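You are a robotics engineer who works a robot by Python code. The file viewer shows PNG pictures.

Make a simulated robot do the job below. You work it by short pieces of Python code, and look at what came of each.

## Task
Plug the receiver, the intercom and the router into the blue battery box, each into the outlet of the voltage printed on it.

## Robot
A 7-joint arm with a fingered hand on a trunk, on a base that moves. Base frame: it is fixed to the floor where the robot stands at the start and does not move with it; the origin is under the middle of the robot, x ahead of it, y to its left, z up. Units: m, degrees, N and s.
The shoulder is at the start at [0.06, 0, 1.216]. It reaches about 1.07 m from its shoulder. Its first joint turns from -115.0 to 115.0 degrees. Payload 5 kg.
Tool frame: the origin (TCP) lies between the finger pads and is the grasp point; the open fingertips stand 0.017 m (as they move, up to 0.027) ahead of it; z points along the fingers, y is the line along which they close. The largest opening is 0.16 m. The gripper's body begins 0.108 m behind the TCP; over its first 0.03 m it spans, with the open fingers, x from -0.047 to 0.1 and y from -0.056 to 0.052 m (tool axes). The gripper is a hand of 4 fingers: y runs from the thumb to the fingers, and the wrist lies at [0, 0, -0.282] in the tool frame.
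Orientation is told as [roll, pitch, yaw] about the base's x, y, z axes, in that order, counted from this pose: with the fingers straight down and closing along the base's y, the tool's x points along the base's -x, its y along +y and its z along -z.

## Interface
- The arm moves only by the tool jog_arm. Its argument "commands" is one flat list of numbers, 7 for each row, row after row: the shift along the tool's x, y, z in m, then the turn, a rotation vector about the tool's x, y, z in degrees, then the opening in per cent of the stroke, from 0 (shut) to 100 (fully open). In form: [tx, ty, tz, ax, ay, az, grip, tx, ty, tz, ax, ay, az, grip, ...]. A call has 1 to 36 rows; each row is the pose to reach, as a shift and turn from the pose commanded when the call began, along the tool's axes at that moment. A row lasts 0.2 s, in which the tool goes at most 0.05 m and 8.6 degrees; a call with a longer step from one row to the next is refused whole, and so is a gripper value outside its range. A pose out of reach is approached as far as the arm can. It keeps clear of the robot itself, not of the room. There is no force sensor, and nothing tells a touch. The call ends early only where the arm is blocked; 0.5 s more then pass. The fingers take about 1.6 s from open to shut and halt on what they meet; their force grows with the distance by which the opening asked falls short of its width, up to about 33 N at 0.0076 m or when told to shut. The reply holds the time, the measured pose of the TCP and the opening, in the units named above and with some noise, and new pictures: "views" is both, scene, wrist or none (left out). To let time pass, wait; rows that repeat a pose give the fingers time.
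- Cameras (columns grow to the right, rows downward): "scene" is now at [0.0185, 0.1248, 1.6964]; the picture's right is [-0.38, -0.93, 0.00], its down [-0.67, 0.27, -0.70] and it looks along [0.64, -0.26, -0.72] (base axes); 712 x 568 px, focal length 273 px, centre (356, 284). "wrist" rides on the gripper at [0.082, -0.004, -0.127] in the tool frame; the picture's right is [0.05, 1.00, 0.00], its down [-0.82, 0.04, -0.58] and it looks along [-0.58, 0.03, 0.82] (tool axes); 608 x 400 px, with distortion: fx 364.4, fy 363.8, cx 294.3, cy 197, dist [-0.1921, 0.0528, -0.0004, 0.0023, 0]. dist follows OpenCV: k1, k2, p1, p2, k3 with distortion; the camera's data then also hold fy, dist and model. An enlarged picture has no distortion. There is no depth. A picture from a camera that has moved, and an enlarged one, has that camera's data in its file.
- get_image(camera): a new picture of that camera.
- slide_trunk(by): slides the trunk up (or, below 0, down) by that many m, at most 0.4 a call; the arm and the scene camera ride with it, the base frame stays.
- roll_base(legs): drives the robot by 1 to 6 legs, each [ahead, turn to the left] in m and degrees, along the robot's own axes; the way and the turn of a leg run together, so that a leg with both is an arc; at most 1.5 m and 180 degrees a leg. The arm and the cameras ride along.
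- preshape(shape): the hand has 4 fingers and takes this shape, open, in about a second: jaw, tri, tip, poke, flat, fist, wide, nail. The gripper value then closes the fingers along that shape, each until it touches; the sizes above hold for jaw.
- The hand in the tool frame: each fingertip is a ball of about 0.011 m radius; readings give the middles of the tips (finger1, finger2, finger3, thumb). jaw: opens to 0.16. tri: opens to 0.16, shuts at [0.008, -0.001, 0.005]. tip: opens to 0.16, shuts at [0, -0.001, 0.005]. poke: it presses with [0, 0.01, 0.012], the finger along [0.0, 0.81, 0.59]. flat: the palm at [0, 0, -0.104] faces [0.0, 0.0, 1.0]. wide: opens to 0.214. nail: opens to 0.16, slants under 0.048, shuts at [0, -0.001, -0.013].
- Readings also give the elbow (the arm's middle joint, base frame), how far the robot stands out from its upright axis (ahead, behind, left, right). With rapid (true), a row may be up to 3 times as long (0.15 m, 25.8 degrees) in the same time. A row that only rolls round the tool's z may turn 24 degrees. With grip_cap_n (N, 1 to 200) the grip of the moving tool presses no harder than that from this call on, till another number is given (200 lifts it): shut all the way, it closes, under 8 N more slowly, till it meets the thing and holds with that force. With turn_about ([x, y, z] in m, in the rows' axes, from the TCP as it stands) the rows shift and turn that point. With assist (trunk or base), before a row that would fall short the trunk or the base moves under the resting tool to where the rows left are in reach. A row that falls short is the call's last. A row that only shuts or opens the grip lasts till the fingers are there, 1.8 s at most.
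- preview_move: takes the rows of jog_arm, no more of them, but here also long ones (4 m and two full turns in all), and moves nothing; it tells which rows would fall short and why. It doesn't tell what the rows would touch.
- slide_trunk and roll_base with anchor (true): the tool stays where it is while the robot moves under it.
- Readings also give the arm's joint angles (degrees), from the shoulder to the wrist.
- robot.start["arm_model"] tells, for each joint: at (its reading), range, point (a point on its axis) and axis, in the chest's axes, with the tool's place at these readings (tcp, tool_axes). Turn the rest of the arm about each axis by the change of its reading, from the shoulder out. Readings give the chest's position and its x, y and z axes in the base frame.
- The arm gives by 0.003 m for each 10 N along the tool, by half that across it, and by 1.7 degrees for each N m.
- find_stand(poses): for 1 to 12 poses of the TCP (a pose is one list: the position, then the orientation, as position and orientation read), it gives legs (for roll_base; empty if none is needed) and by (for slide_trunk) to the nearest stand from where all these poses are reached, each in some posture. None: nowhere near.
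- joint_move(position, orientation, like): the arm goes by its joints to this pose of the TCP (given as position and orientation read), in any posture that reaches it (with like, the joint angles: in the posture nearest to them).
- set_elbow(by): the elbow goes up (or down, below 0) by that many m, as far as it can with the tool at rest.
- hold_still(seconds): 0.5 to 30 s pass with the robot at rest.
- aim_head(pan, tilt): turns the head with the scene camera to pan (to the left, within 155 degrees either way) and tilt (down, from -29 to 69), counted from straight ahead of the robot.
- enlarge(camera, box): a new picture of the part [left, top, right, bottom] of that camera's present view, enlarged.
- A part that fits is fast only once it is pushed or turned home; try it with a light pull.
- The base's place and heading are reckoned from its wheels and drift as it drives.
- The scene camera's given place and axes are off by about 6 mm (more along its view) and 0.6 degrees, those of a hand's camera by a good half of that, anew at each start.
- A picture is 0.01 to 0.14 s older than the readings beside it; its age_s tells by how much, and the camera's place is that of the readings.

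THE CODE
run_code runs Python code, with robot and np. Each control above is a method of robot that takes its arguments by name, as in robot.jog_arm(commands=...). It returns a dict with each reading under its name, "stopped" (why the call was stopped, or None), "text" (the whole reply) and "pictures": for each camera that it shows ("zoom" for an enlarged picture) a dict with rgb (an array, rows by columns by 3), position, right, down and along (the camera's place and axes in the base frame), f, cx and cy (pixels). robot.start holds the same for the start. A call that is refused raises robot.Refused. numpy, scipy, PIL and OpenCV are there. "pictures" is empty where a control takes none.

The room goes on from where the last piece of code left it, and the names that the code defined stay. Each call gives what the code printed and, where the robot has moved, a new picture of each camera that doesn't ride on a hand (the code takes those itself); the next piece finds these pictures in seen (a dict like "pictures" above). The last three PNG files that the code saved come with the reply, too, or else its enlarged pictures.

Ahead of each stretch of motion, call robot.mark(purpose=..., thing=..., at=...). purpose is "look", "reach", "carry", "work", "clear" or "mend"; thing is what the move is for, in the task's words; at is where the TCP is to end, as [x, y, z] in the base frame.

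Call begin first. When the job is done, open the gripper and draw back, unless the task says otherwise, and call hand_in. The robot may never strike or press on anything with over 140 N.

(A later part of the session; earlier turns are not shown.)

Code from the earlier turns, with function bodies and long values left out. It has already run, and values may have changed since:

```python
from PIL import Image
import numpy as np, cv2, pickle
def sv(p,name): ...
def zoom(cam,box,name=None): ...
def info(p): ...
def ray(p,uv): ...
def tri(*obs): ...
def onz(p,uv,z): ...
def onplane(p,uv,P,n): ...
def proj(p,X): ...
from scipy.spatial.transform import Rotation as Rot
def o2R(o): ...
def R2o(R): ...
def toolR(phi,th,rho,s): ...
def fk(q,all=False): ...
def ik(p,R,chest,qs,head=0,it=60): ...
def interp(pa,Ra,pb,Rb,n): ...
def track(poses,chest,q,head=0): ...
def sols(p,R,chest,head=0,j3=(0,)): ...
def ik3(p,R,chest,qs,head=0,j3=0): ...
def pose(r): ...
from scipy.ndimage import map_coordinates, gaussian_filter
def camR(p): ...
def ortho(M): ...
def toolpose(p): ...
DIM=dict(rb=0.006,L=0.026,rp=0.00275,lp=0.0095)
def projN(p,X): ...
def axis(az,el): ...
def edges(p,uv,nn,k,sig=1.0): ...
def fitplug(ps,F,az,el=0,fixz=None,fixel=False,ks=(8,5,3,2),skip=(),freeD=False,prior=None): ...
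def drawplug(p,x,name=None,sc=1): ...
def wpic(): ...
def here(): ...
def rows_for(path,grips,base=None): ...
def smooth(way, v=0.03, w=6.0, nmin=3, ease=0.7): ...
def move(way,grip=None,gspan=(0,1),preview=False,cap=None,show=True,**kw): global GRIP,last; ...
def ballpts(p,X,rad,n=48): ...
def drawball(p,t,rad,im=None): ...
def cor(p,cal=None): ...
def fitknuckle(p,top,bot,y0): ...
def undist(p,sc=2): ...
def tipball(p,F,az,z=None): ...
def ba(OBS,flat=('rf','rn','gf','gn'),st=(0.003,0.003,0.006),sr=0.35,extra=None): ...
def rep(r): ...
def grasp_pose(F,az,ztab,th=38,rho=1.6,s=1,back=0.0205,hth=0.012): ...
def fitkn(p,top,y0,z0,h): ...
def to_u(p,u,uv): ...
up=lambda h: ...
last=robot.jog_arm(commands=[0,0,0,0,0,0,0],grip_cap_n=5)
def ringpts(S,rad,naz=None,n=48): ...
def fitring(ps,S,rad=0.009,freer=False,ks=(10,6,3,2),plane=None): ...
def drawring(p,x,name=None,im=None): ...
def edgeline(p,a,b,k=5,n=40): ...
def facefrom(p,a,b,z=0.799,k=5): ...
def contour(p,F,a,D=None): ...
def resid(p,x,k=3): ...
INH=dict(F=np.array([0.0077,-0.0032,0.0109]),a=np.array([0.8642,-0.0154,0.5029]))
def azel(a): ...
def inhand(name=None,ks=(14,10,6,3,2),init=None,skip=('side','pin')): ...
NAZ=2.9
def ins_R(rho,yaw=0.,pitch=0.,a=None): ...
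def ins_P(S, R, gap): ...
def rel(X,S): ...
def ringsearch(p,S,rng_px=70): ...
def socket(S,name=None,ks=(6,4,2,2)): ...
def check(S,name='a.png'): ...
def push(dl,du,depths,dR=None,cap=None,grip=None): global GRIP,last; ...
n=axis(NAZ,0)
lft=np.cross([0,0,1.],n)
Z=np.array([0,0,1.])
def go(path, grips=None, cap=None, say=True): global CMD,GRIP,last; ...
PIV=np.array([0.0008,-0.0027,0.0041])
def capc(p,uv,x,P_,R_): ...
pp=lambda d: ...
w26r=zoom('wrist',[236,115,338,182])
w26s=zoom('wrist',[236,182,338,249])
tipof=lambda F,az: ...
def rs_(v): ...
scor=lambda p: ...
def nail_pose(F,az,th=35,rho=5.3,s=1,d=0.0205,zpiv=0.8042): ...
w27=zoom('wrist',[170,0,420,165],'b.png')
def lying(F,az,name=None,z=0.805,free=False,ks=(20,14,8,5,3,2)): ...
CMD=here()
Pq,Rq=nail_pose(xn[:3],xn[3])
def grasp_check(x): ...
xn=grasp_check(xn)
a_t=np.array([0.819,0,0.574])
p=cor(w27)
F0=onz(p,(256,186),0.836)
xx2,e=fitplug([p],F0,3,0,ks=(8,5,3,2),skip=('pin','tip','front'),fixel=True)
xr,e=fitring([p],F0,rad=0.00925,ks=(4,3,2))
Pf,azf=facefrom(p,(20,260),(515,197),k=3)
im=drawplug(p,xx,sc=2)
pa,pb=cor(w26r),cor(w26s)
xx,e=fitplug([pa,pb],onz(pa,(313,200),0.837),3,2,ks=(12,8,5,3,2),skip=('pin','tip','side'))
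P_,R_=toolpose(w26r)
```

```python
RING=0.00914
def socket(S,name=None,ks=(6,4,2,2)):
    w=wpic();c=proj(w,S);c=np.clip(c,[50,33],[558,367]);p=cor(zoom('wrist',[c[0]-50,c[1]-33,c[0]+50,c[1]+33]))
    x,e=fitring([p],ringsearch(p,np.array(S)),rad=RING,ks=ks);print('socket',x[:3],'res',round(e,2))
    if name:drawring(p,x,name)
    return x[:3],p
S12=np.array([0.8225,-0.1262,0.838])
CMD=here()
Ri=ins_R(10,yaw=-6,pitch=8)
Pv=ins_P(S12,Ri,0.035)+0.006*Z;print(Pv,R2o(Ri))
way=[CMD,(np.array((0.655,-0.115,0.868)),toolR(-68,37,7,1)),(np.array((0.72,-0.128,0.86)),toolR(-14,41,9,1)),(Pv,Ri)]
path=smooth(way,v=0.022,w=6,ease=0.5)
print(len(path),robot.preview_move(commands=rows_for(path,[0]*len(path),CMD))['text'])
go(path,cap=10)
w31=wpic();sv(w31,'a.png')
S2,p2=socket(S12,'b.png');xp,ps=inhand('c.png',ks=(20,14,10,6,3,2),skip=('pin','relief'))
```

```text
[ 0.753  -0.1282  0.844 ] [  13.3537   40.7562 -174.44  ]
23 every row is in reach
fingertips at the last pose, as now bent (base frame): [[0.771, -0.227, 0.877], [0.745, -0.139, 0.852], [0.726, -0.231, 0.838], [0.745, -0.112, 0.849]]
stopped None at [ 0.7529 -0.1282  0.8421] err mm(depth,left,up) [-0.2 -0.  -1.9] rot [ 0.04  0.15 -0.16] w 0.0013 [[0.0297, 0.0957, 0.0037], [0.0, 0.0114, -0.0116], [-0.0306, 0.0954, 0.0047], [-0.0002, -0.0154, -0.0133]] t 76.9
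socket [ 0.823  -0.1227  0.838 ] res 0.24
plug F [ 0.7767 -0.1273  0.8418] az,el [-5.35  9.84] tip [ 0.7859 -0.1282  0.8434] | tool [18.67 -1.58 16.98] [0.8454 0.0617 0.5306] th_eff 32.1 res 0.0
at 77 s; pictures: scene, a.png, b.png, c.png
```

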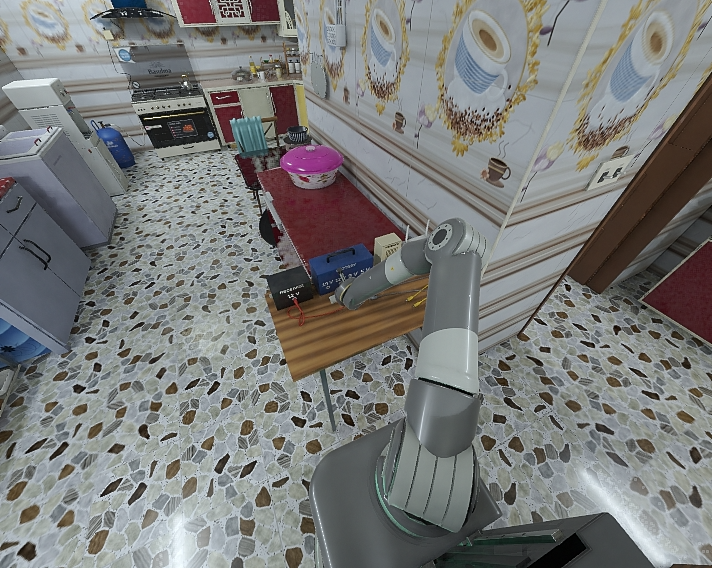

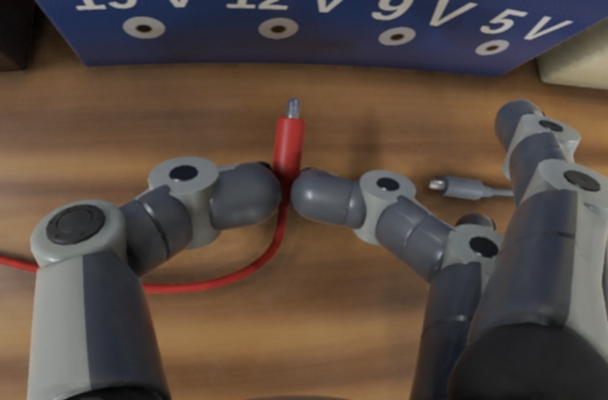

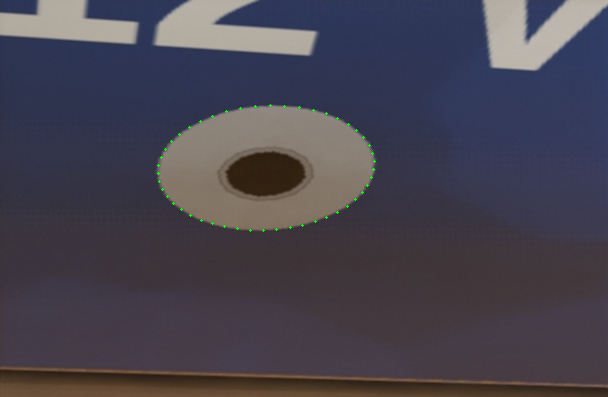

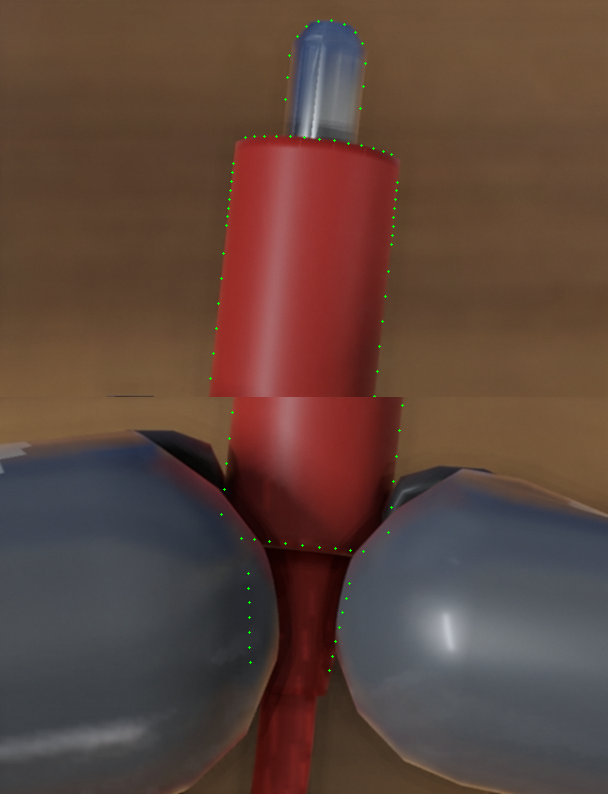

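```python
S12=S2
OUT=np.array([0.030,0.0955,0.004])
def clear(R,P,S):
    o=rel(P+R@OUT,S)[0]+0.011
    td=rel(P+R@np.array([0,-0.041,-0.021]),S)[0]+0.0125*abs(R[:,0]@n)+0.0126*np.sqrt(1-(R[:,0]@n)**2)
    lo=(P+R@np.array([-0.030,0.0955,0.004]))[2]-0.011-0.799
    cam=rel(P+R@np.array([0.1,0,-0.115]),S)
    return dict(outer=round(o*1e3,1),thumb=round(td*1e3,1),low=round(lo*1e3,1),cam=(cam*1e3).round(0).tolist())
def tipP(S,R,depth): return np.array(S)+depth*n-R@(INH['F']+DIM['lp']*INH['a'])
for yaw,pit in ((-8,8),(-8,14),(-6,14),(-10,8)):
    Ri=ins_R(10,yaw=yaw,pitch=pit);print(yaw,pit,R2o(Ri).round(1),clear(Ri,tipP(S12,Ri,0.003),S12))
for th in (58,63,68):
  for yw in (-2,-4,-6):
    Ri=toolR(NAZ+yw,th,10,1);print(th,yw,clear(Ri,S12-0.0215*n-Ri@PIV,S12))
zoom('scene',[275,262,385,350],'a.png');
```

```text
-8 8 [  13.4   38.8 -174.5] {'outer': np.float64(-4.2), 'thumb': np.float64(-22.8), 'low': np.float64(23.5), 'cam': [-25.0, 29.0, 150.0]}
-8 14 [  14.9   44.7 -173.4] {'outer': np.float64(-7.6), 'thumb': np.float64(-23.3), 'low': np.float64(18.2), 'cam': [-40.0, 32.0, 146.0]}
-6 14 [  14.9   44.7 -171.4] {'outer': np.float64(-4.5), 'thumb': np.float64(-24.9), 'low': np.float64(18.2), 'cam': [-41.0, 30.0, 146.0]}
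-10 8 [  13.4   38.8 -176.5] {'outer': np.float64(-7.4), 'thumb': np.float64(-21.1), 'low': np.float64(23.5), 'cam': [-24.0, 30.0, 150.0]}
58 -2 {'outer': np.float64(1.7), 'thumb': np.float64(-24.5), 'low': np.float64(19.4), 'cam': [-69.0, 25.0, 145.0]}
58 -4 {'outer': np.float64(-1.6), 'thumb': np.float64(-23.0), 'low': np.float64(19.4), 'cam': [-68.0, 26.0, 145.0]}
58 -6 {'outer': np.float64(-4.9), 'thumb': np.float64(-21.6), 'low': np.float64(19.4), 'cam': [-67.0, 28.0, 145.0]}
63 -2 {'outer': np.float64(-0.6), 'thumb': np.float64(-25.9), 'low': np.float64(18.1), 'cam': [-82.0, 24.0, 141.0]}
63 -4 {'outer': np.float64(-3.8), 'thumb': np.float64(-24.5), 'low': np.float64(18.1), 'cam': [-81.0, 26.0, 141.0]}
63 -6 {'outer': np.float64(-7.0), 'thumb': np.float64(-23.0), 'low': np.float64(18.1), 'cam': [-80.0, 28.0, 141.0]}
68 -2 {'outer': np.float64(-2.9), 'thumb': np.float64(-27.3), 'low': np.float64(17.0), 'cam': [-94.0, 24.0, 135.0]}
68 -4 {'outer': np.float64(-6.1), 'thumb': np.float64(-25.8), 'low': np.float64(17.0), 'cam': [-93.0, 26.0, 135.0]}
68 -6 {'outer': np.float64(-9.3), 'thumb': np.float64(-24.4), 'low': np.float64(17.0), 'cam': [-92.0, 29.0, 135.0]}
at 77 s; pictures: a.png
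```

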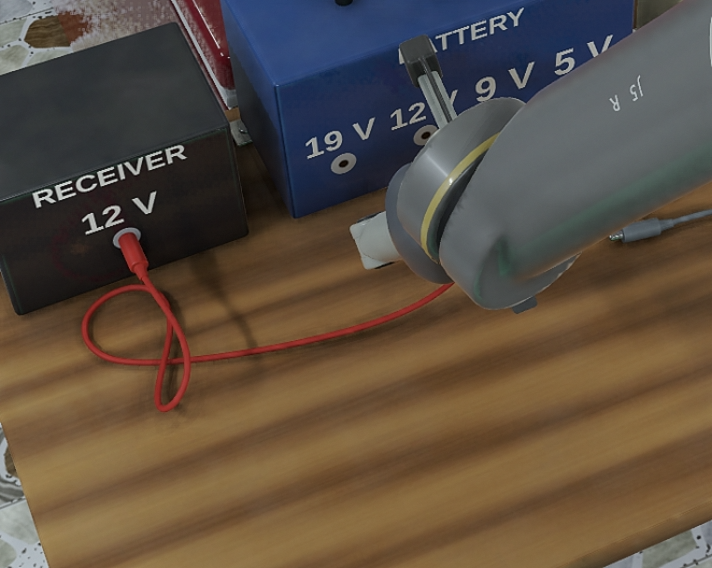

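```python
CMD=here()
Ri=ins_R(10,yaw=-7,pitch=10)
go(smooth([CMD,(tipP(S12,Ri,-0.003),Ri)],v=0.008))
def check(S,name='a.png',skip=('pin','relief')):
    S2,p2=socket(S);xp,ps=inhand(skip=skip)
    a=axis(xp[3],xp[4]);t=rel(xp[:3]+(DIM['lp']-DIM['rp'])*a+DIM['rp']*n,S2);print('tip rel mm (depth,left,up)',(t*1e3).round(2),'yaw',round(xp[3]-NAZ,2),'pitch',round(xp[4],2))
    Image.fromarray(np.vstack([drawring(p2,np.r_[S2,RING])]+[drawplug(p,xp) for p in ps[:1]])).save(name)
    return S2,xp,t
S2,xp,t=check(S12,'b.png')
sv(wpic(),'a.png')
```

```text
stopped None at [ 0.7871 -0.1244  0.8376] err mm(depth,left,up) [ 1.6 -1.7  0.7] rot [-0.16 -0.04  0.21] w 0.0013 [[0.0297, 0.0957, 0.0037], [0.0, 0.0114, -0.0116], [-0.0306, 0.0954, 0.0047], [-0.0002, -0.0154, -0.0133]] t 78.9
socket [ 0.8239 -0.1239  0.8373] res 0.2
plug F [ 0.8123 -0.1238  0.8372] az,el [-3.98  9.37] tip [ 0.8216 -0.1244  0.8387] | tool [18.67 -1.58 16.83] [0.839  0.0616 0.5407] th_eff 32.8 res 0.0
tip rel mm (depth,left,up) [-2.32 -0.09  0.98] yaw -6.88 pitch 9.37
at 79 s; pictures: scene, b.png, a.png
```

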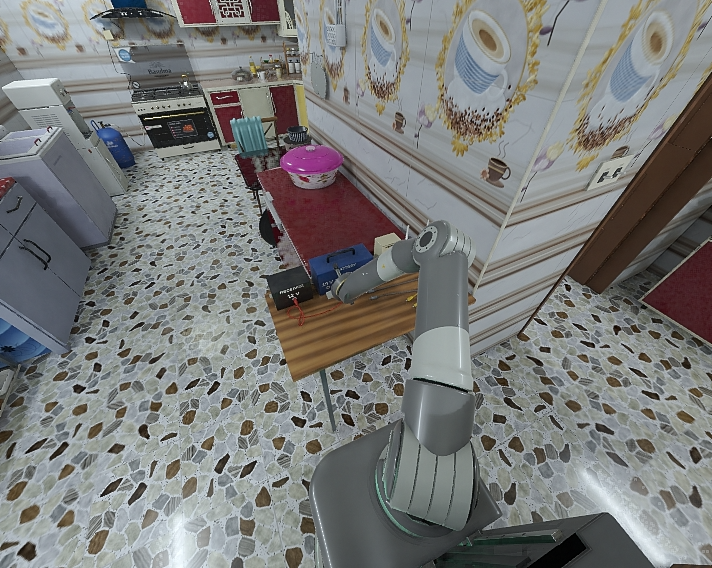

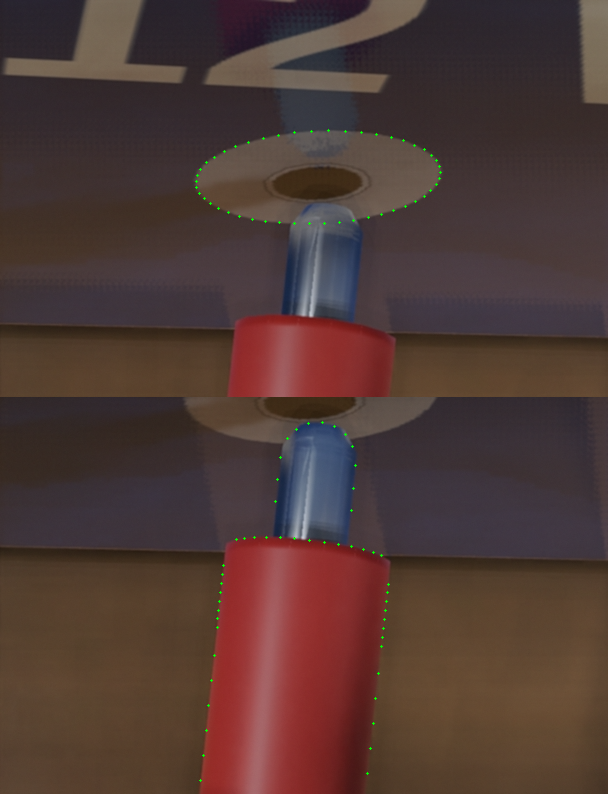

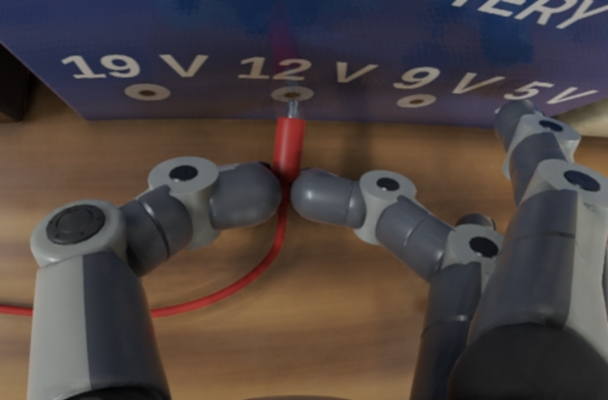

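```python
robot.mark(purpose='work',thing='red plug into the 12 V outlet',at=[0.80,-0.125,0.84])
CMD=here();S12=np.array([0.8239,-0.1239,0.838])
P0,R0c=CMD
go([(P0+d*n-0.0002*Z,R0c) for d in (0.002,0.004,0.0056)])
def look(name='a.png',skip=('pin','relief','tip')):
    xp,ps=inhand(skip=skip);w=wpic();c=proj(w,xp[:3]);p=zoom('wrist',[c[0]-50,c[1]-40,c[0]+50,c[1]+26])
    a=axis(xp[3],xp[4]);print('F rel',(rel(xp[:3],SS)*1e3).round(1),'tip rel',(rel(xp[:3]+DIM['lp']*a,SS)*1e3).round(1),'yaw',round(xp[3]-NAZ,1),'pitch',round(xp[4],1))
    Image.fromarray(np.vstack([np.hstack([p['rgb'],w['rgb'][:397]]),np.hstack([drawplug(q,xp) for q in ps])])).save(name);return xp
SS=S12;xp=look()
```

```text
stopped None at [ 0.7907 -0.123   0.8352] err mm(depth,left,up) [-1.9  1.2 -2.2] rot [ 0.18  0.07 -0.02] w 0.0011 [[0.0297, 0.0957, 0.0037], [0.0, 0.0114, -0.0116], [-0.0306, 0.0954, 0.0047], [-0.0002, -0.0154, -0.0133]] t 79.9
plug F [ 0.8157 -0.1223  0.8351] az,el [-3.85  9.66] tip [ 0.825  -0.1229  0.8367] | tool [18.79 -1.65 16.32] [0.8427 0.0597 0.535 ] th_eff 32.4 res 0.0
F rel [-8.1  2.  -2.9] tip rel [ 1.1  0.9 -1.3] yaw -6.8 pitch 9.7
at 80 s; pictures: scene, a.png
```

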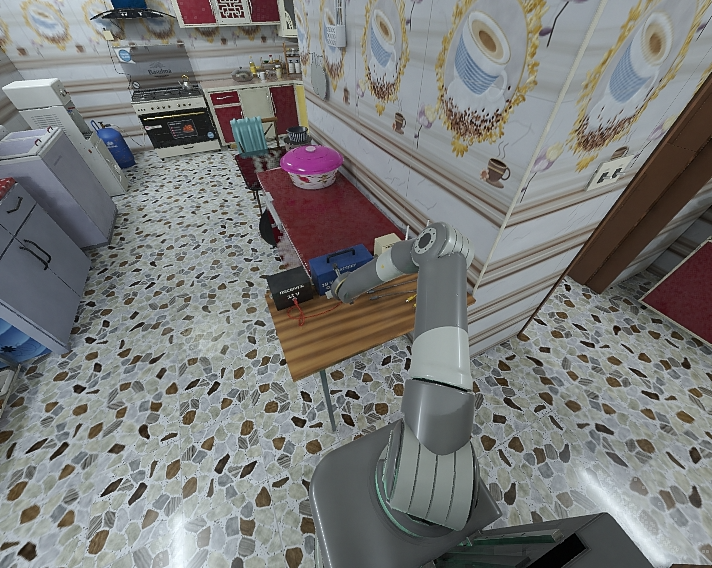

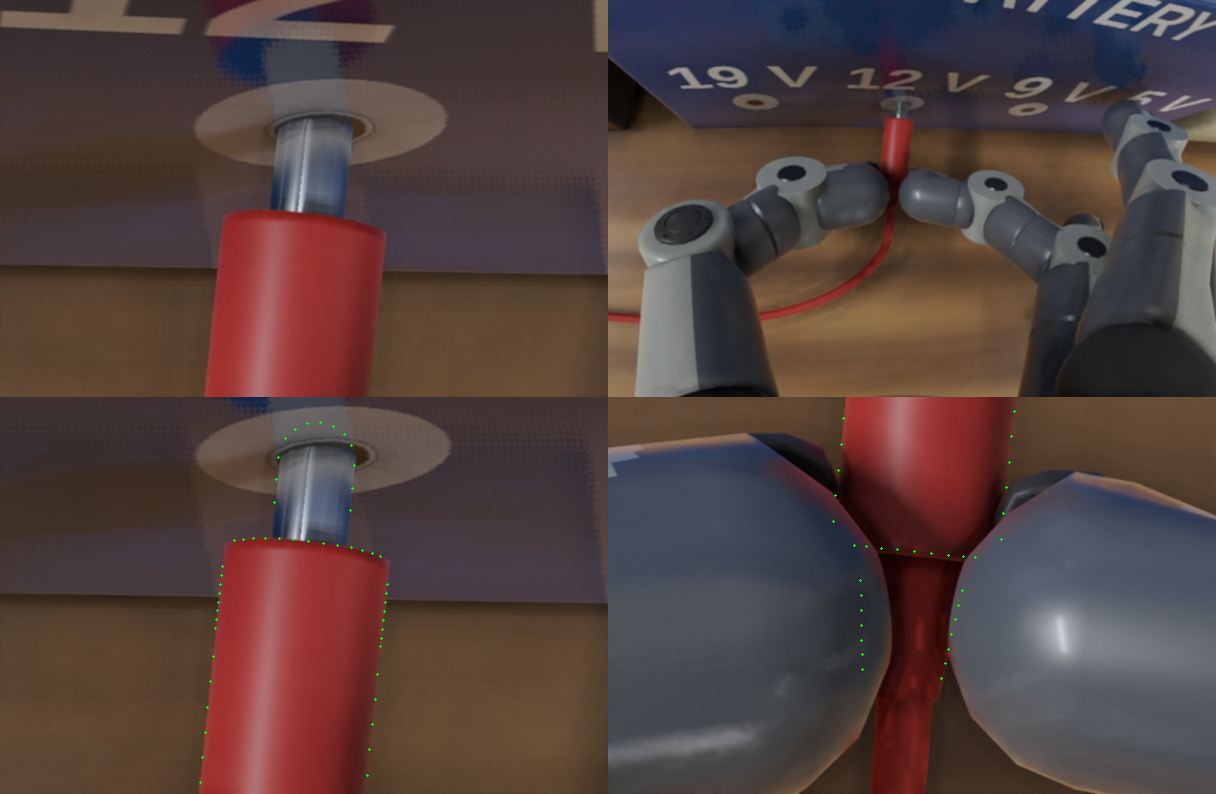

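```python
def pivot_path(T,a0,R0_,R1,Ls,nrow,piv=PIV):
    out=[];rv=Rot.from_matrix(R1@R0_.T).as_rotvec()
    for t in np.linspace(0,1,nrow+1)[1:]:
        t=0.4*t+0.6*(3*t*t-2*t**3)
        a=a0*(1-t)+n*t;a/=np.linalg.norm(a);R=Rot.from_rotvec(rv*t).as_matrix()@R0_
        out.append((T-Ls*a-R@piv,R))
    return out
Fh,ah=np.array([18.67,-1.58,16.83])*1e-3,np.array([0.839,0.0616,0.5407])
dd=(Fh-PIV)@ah;piv=Fh-dd*ah;print(dd,piv)
Ls=dd+DIM['lp']-DIM['rp']
a0=CMD[1]@ah;T=CMD[0]+CMD[1]@piv+Ls*a0-0.0005*n
R1=toolR(NAZ-3.5,64,10,1)
go(pivot_path(T,a0,CMD[1],R1,Ls,8,piv),cap=8)
a_t=R1.T@n;INH.update(F=piv+dd*a_t,a=a_t)
sv(wpic(),'b.png')
xp=look()
```

```text
0.021945033000000003 [ 0.0003 -0.0029  0.005 ]
stopped None at [ 0.7905 -0.1264  0.8401] err mm(depth,left,up) [-0.2  1.5 -0.4] rot [ 0.17  0.17 -0.08] w 0.0008 [[0.0297, 0.0957, 0.0037], [0.0, 0.0088, -0.0119], [-0.0306, 0.0954, 0.0047], [-0.0002, -0.0154, -0.0133]] t 82.0
plug F [ 0.8179 -0.1233  0.8364] az,el [2.43 2.94] tip [ 0.8273 -0.1229  0.8369] | tool [ 9.35 -3.98 25.87] [ 0.4934 -0.0443  0.8687] th_eff 60.4 res 0.0
F rel [-6.   0.9 -1.6] tip rel [ 3.5  0.8 -1.1] yaw -0.5 pitch 2.9
at 82 s; pictures: scene, b.png, a.png
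```

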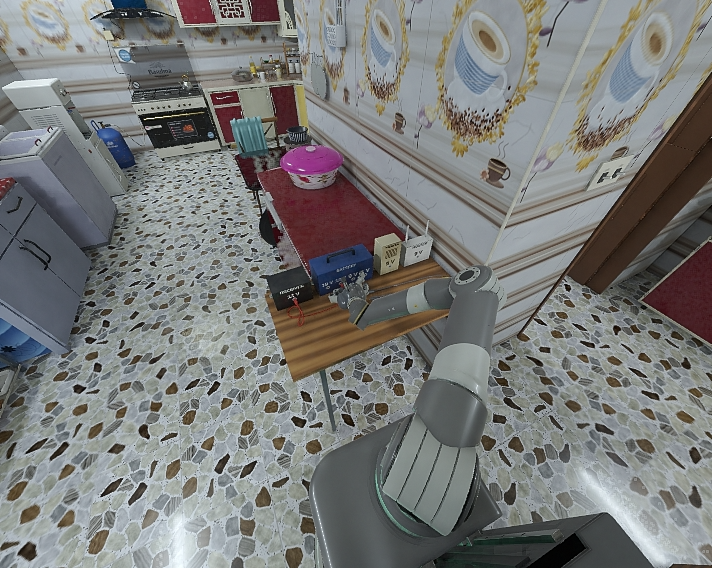

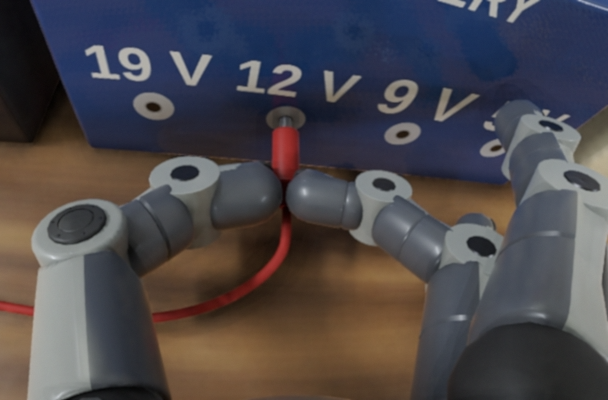

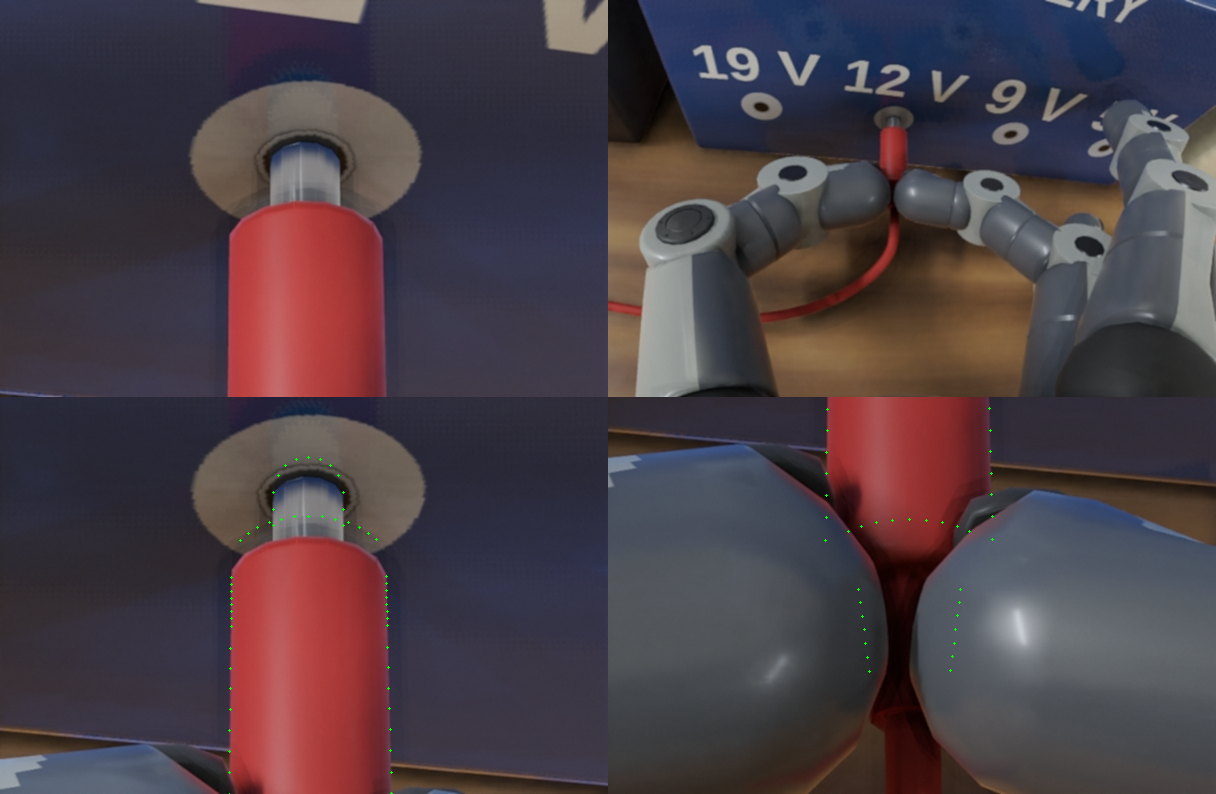

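```python
print(last['elbow'],last['joint angles'])
P_,R_=here()
S2,p2=socket(S12)
x,e=fitring([p2],S2,rad=RING,ks=(3,2));print(x)
for el in (0,6):
    a=axis(2.5,el);xp,ps=inhand(init=(S2-0.0075*a,a),skip=('pin','relief','tip','rear'),ks=(10,6,3,2))
    print('F rel',rel(xp[:3],S2)*1e3,'mouth',rel(xp[:3]+0.007*axis(xp[3],xp[4]),S2)*1e3)
Image.fromarray(np.vstack([drawplug(q,xp) for q in ps])).save('a.png')
c=proj(scor(seen['scene']),S12-0.02*n);print(c)
sz=zoom('scene',[c[0]-20,c[1]-16,c[0]+20,c[1]+16],'b.png')
zoom('wrist',[255,150,320,200],'c.png');
```

```text
[0.316, -0.2959, 1.2245] [53.9, 85.1, 48.6, 102.2, 7.7, -54.0, 37.2]
socket [ 0.824  -0.123   0.8372] res 0.05
[ 0.824  -0.123   0.8372  0.0091]
plug F [ 0.8171 -0.1233  0.8366] az,el [2.77 4.29] tip [ 0.8265 -0.1229  0.8373] | tool [ 9.14 -3.97 25.11] [ 0.5143 -0.0459  0.8564] th_eff 59.0 res 0.0
F rel [-6.9089  0.0349 -0.6215] mouth [ 0.0715  0.0191 -0.0976]
plug F [ 0.8159 -0.1233  0.8369] az,el [3.11 6.31] tip [ 0.8253 -0.1228  0.838 ] | tool [ 8.9  -3.91 23.92] [ 0.5446 -0.0455  0.8374] th_eff 57.0 res 0.0
F rel [-8.0773  0.1009 -0.3043] mouth [-1.1197  0.1259  0.4651]
[342.3526 286.0888]
at 82 s; pictures: a.png, b.png, c.png
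```

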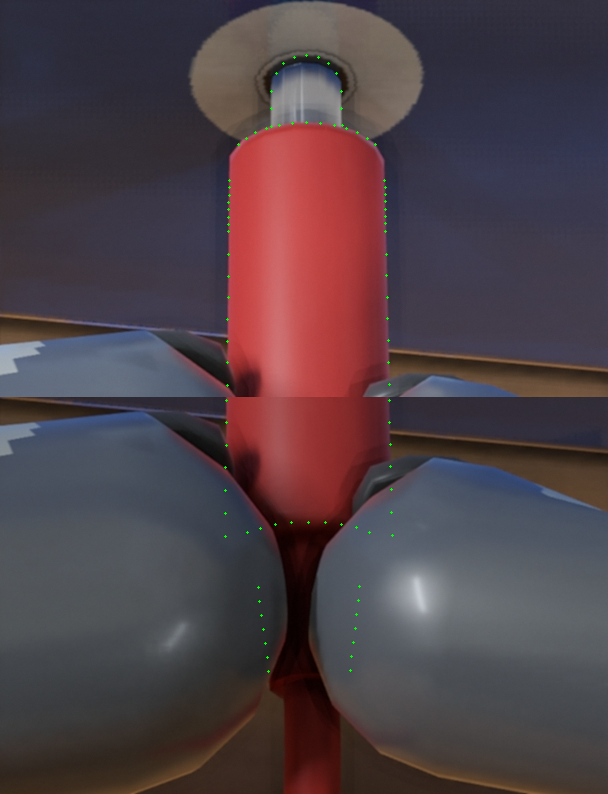

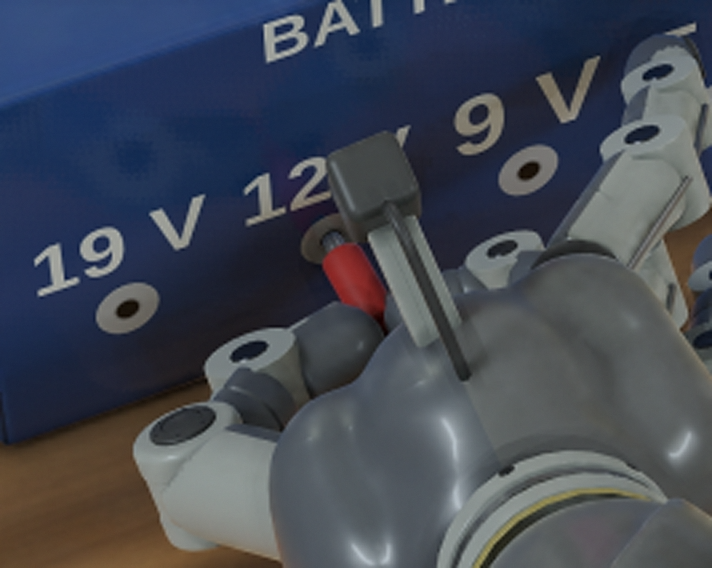

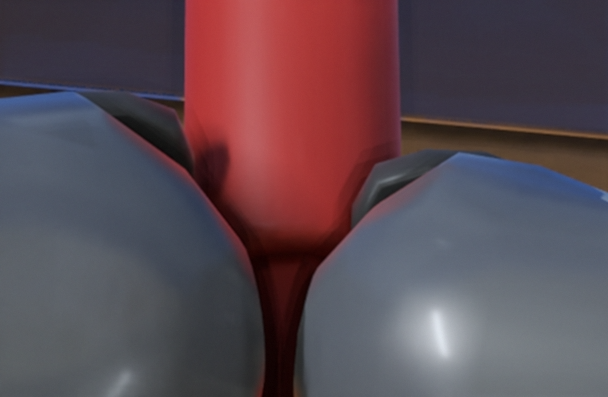

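```python
P0,R0c=CMD
go([(P0+d*n+h*Z,R0c) for d,h in ((0.0003,0.0008),(0.002,0.0015),(0.004,0.0015),(0.006,0.0015),(0.008,0.0015),(0.0095,0.0015))],cap=18)
def view(name='a.png'):
    w=wpic();P_,R_=toolpose(w);c=proj(w,P_+R_@INH['F']);c2=proj(w,P_+R_@PIV)
    p=zoom('wrist',[c[0]-50,c[1]-36,c[0]+50,c[1]+30]);q=zoom('wrist',[c2[0]-50,c2[1]-25,c2[0]+50,c2[1]+41])
    c=proj(scor(seen['scene']),SS-0.02*n);s=zoom('scene',[c[0]-25,c[1]-16,c[0]+25,c[1]+24])
    s2=cv2.resize(s['rgb'],(608,485),interpolation=cv2.INTER_AREA)[:397]
    Image.fromarray(np.vstack([np.hstack([p['rgb'],w['rgb'][:397]]),np.hstack([q['rgb'],s2])])).save(name);return p,q
pq=view()
```

```text
stopped None at [ 0.7953 -0.1255  0.8414] err mm(depth,left,up) [-4.8  2.1 -0.6] rot [0.37 0.28 0.09] w 0.0002 [[0.0302, 0.0963, 0.0039], [0.0, 0.0088, -0.0119], [-0.03, 0.0966, 0.0041], [0.0003, -0.0156, -0.0134]] t 83.7
at 84 s; pictures: scene, a.png
```

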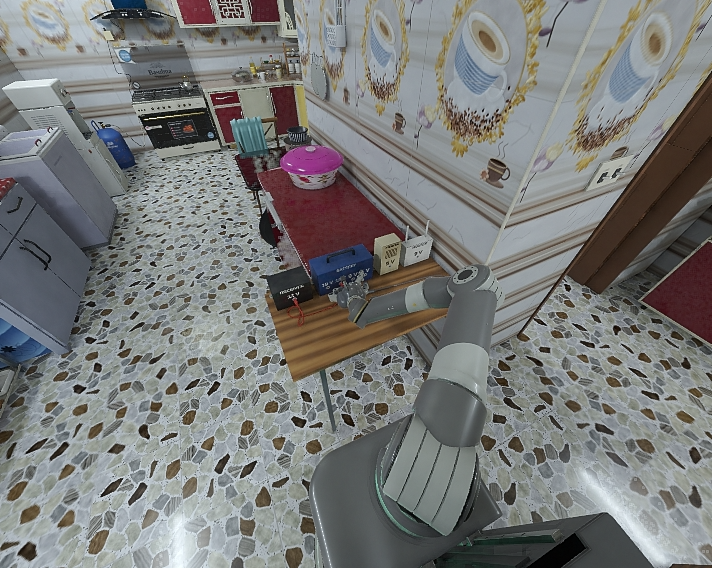

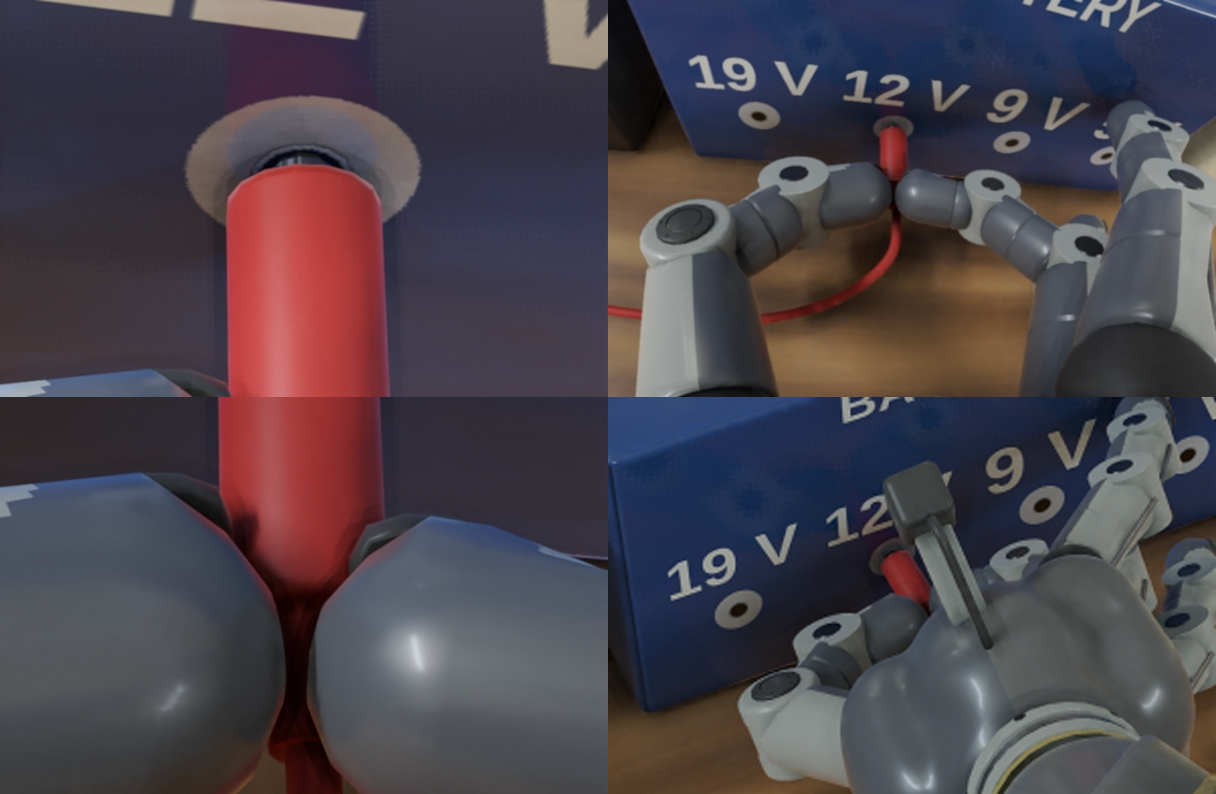

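```python
P0,R0c=CMD
go([(P0+d*n-0.0005*lft,R0c) for d in (0.002,0.004,0.0055)],cap=22)
pq=view()
```

```text
stopped None at [ 0.7995 -0.1252  0.841 ] err mm(depth,left,up) [-6.1  2.7 -0.9] rot [0.43 0.44 0.23] w 0.0001 [[0.0298, 0.095, 0.0041], [0.0, 0.0088, -0.0119], [-0.0297, 0.0948, 0.0043], [0.0003, -0.0156, -0.0134]] t 84.6
at 85 s; pictures: scene, a.png
```

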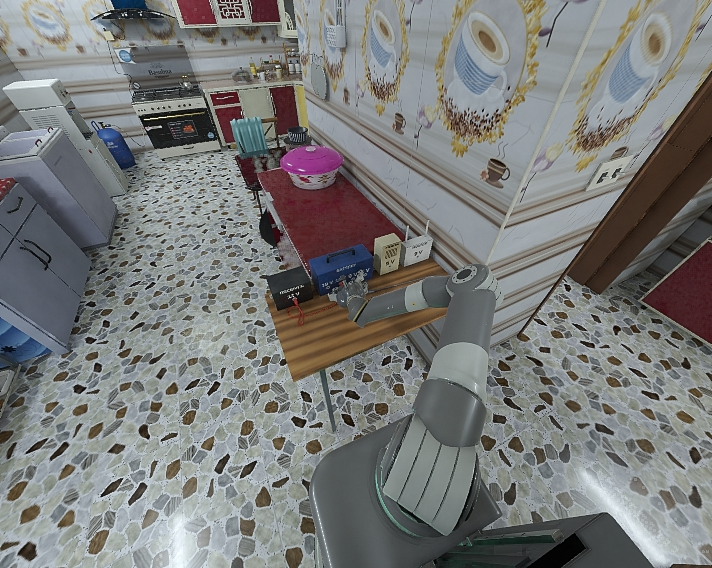

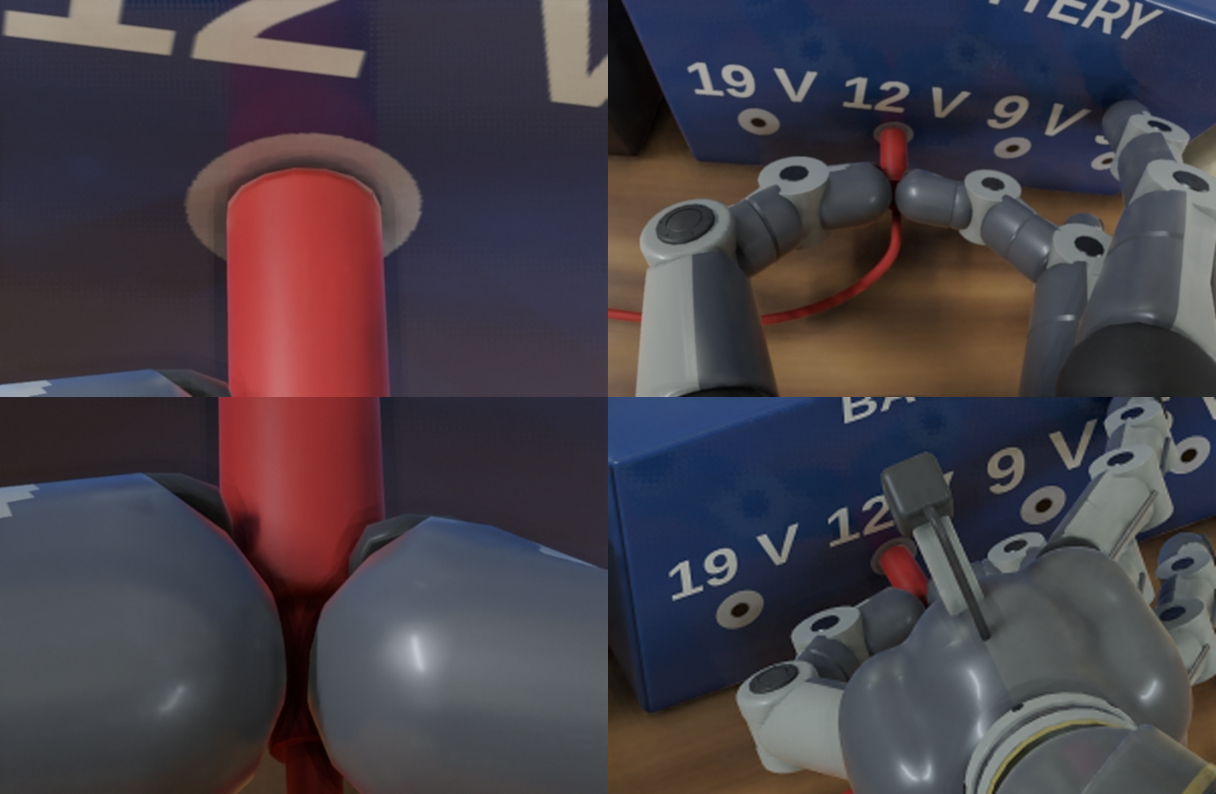

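```python
P0,R0c=CMD
go([(P0+d*n,R0c) for d in (0.0015,0.0027)])
def gapmm(p,S):
    # distance of the plug's shoulder from the face, from the rim's top against the ring
    p=cor(p);x,e=fitring([p],ringsearch(p,np.array(S)),rad=RING,ks=(5,3,2));S2=x[:3]
    def f(g):
        X,N,Lb=contour(p,S2-g*n,n);m=Lb=='front';uv=projN(p,X[m]);nn=projN(p,X[m]+1e-4*N[m])-uv;nn/=np.linalg.norm(nn,axis=1)[:,None]
        lab=cv2.cvtColor(p['rgb'],cv2.COLOR_RGB2LAB).astype(float);s=lambda u:np.array([map_coordinates(lab[...,c],[u[:,1],u[:,0]],order=1) for c in range(3)])
        return np.linalg.norm((s(uv+2*nn)-s(uv-2*nn)).mean(1))
    gs=np.arange(-0.0005,0.006,0.0001);return round(gs[np.argmax([f(g) for g in gs])]*1e3,1)
print('gap before',gapmm(pq[0],S12))
pq=view();print('gap',gapmm(pq[0],S12))
```

```text
stopped None at [ 0.7998 -0.1251  0.8408] err mm(depth,left,up) [-8.5  2.8 -1.2] rot [0.48 0.5  0.22] w 0.0007 [[0.0298, 0.095, 0.0041], [-0.0004, 0.0087, -0.0125], [-0.0297, 0.0948, 0.0043], [0.0003, -0.0156, -0.0134]] t 85.1
gap before 0.7
gap 0.6
at 85 s; pictures: scene, a.png
```

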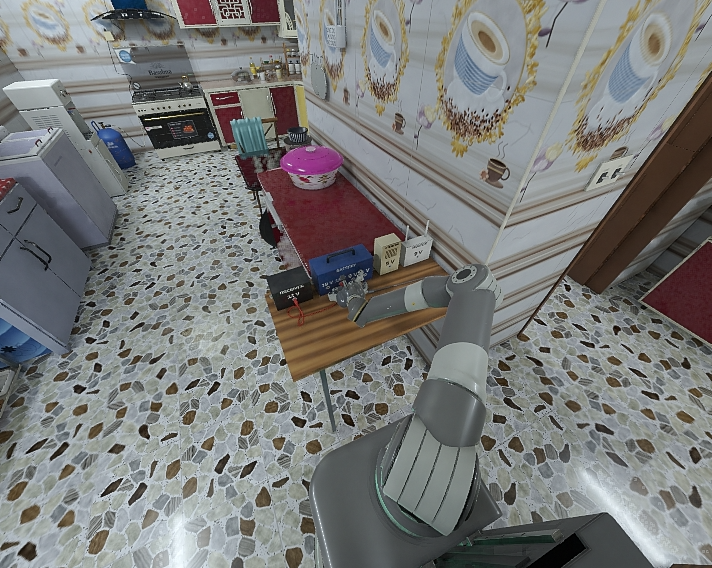

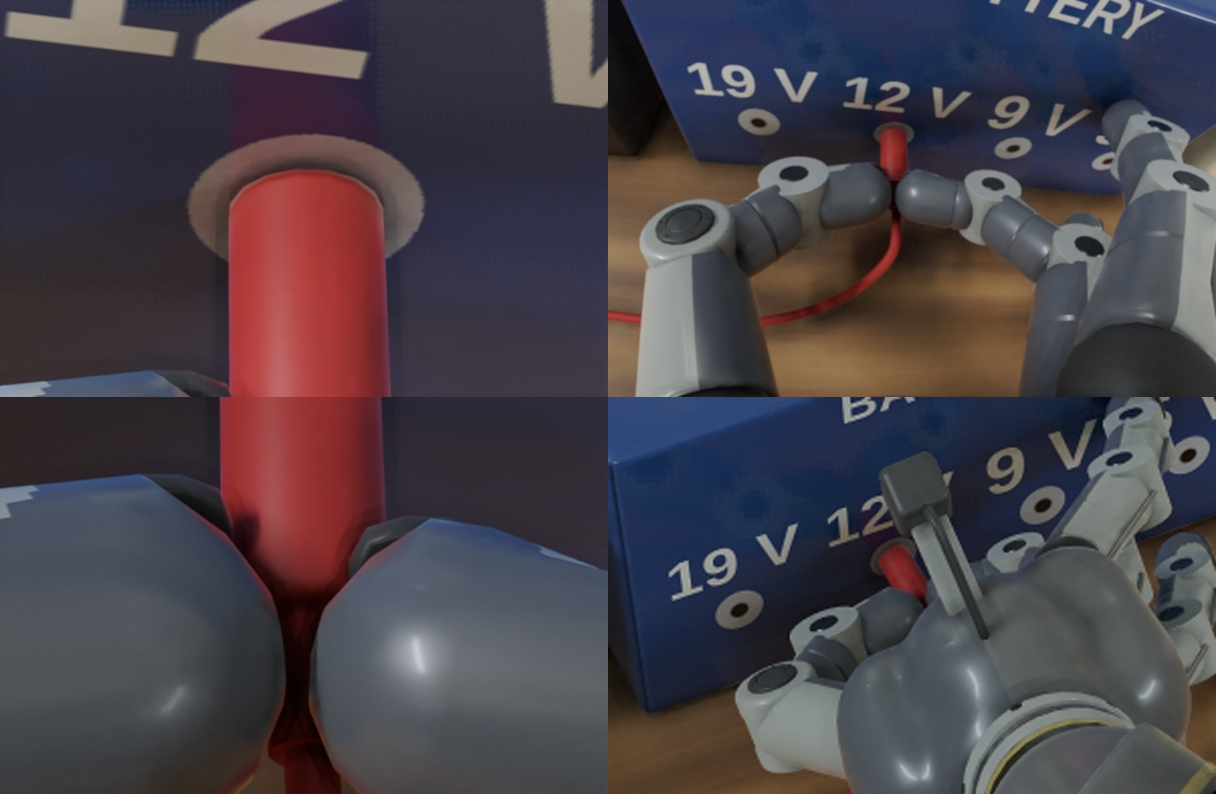

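```python
P0,R0c=CMD
go([(P0-d*n,R0c) for d in (0.004,0.0075,0.010,0.012,0.0135)],cap=3)
pq=view();print('gap',gapmm(pq[0],S12))
```

```text
stopped None at [ 0.7963 -0.1285  0.8423] err mm(depth,left,up) [ 1.3 -0.4  0.3] rot [0.3  0.27 0.01] w 0.0 [[0.0297, 0.1043, -0.0013], [-0.0007, 0.0084, -0.0118], [-0.0304, 0.105, -0.0005], [0.0001, -0.0149, -0.0141]] t 86.6
gap 0.8
at 87 s; pictures: scene, a.png
```

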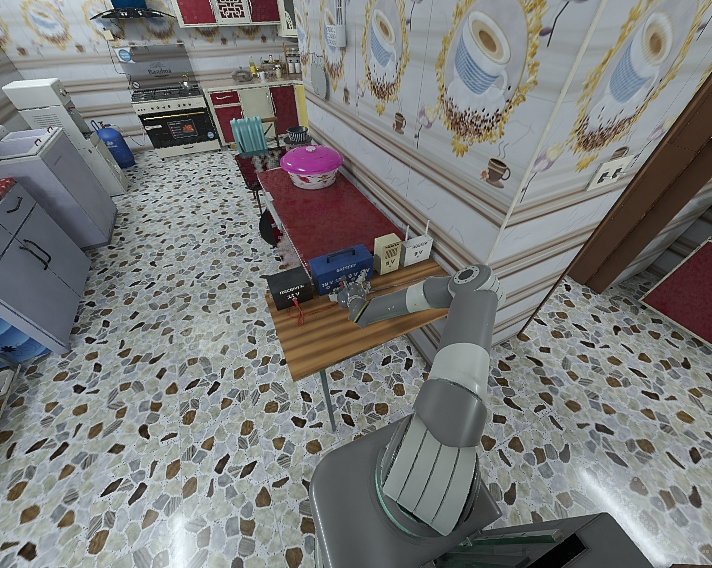

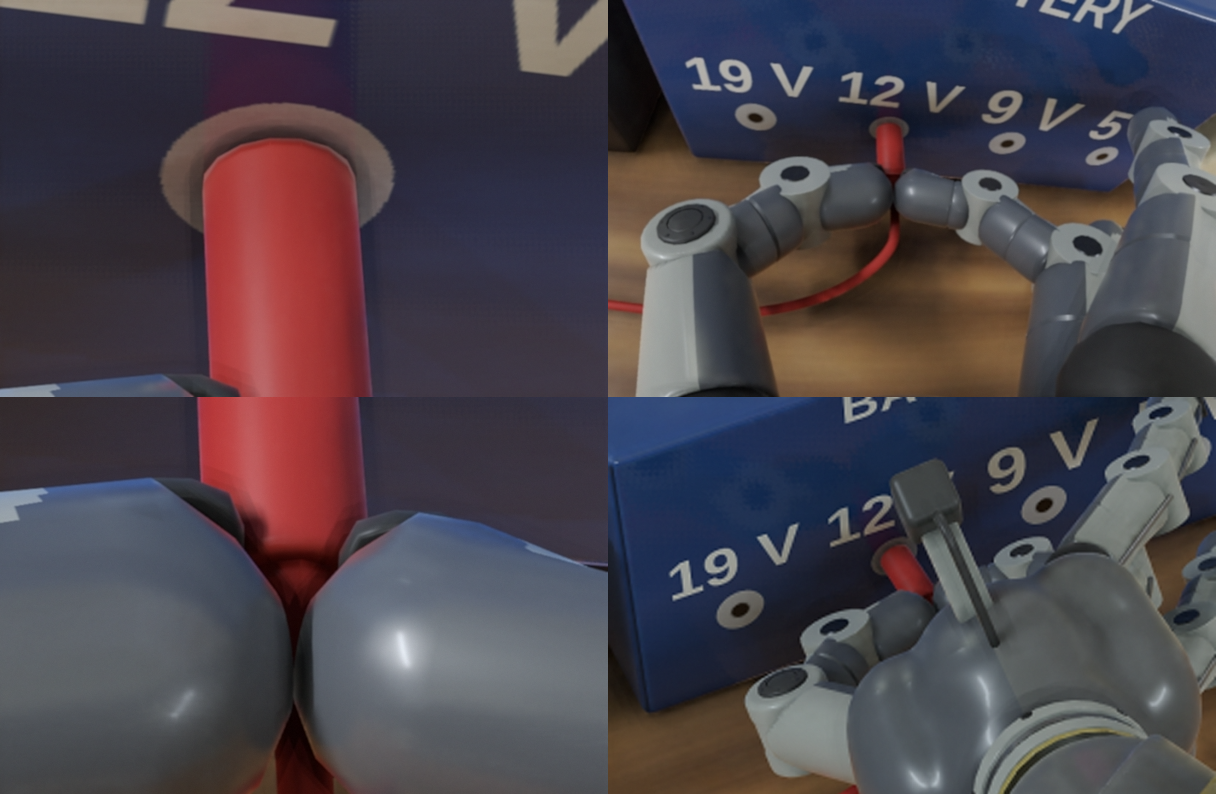

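```python
robot.mark(purpose='clear',thing='red plug in the 12 V outlet',at=[0.775,-0.14,0.875])
P0,R0c=CMD
go([(P0,R0c),(P0-0.002*n+0.004*Z,R0c),(P0-0.008*n+0.016*Z,R0c),(P0-0.018*n+0.03*Z,toolR(NAZ-3.5,60,10,1))],[13,13,13,13],cap=5)
BALL=np.array([0,-0.002,-0.0135])
Rs=toolR(0,22,9,1)
def barP(x,y,h): return np.array([x,y,0.799+h])-Rs@BALL
way=[CMD,(np.array((0.755,-0.19,0.875)),toolR(0,42,10,1)),(barP(0.733,-0.240,0.05),Rs)]
path=smooth(way,v=0.025,w=6,ease=0.5)
robot.mark(purpose='reach',thing='near grey plug, to slide it clear',at=barP(0.733,-0.24,0.019).round(3).tolist())
print(robot.preview_move(commands=rows_for(path,[13]*len(path),CMD))['text'])
go(path,[13]*3+[6]*(len(path)-3))
print(last['elbow'],last['joint angles'])
sv(wpic(),'a.png')
gn=lying([0.7157,-0.2255,0.805],83.7,'b.png')
gf=lying([0.7555,-0.2296,0.805],83.7,'c.png')
```

```text
stopped None at [ 0.7784 -0.1288  0.8725] err mm(depth,left,up) [1.4 0.2 0.6] rot [ 0.36 -0.2  -0.22] w 0.0206 [[0.0295, 0.1251, -0.0152], [0.0003, 0.0207, -0.0121], [-0.0297, 0.1248, -0.0148], [-0.0003, -0.0226, -0.0134]] t 88.9
every row is in reach
fingertips at the last pose, as now bent (base frame): [[0.76, -0.365, 0.879], [0.733, -0.264, 0.85], [0.704, -0.368, 0.857], [0.732, -0.22, 0.845]]
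stopped None at [ 0.7393 -0.2444  0.8355] err mm(depth,left,up) [ 1.2 -0.5 -1.4] rot [ 0.42 -0.03 -0.02] w 0.0096 [[0.0299, 0.1227, -0.0136], [0.0006, 0.0147, -0.0122], [-0.0297, 0.1248, -0.0148], [0.0004, -0.0182, -0.0144]] t 91.1
[0.4143, -0.0307, 1.3712] [1.6, 61.4, -26.3, 86.8, 57.8, 24.3, 13.9]
lying [ 0.716  -0.2211  0.805  83.6168] free z [ 0.7169 -0.2207  0.8075]
lying [ 0.7557 -0.2253  0.805  83.8266] free z [ 0.7557 -0.2253  0.8052]
at 91 s; pictures: scene, a.png, b.png, c.png
```

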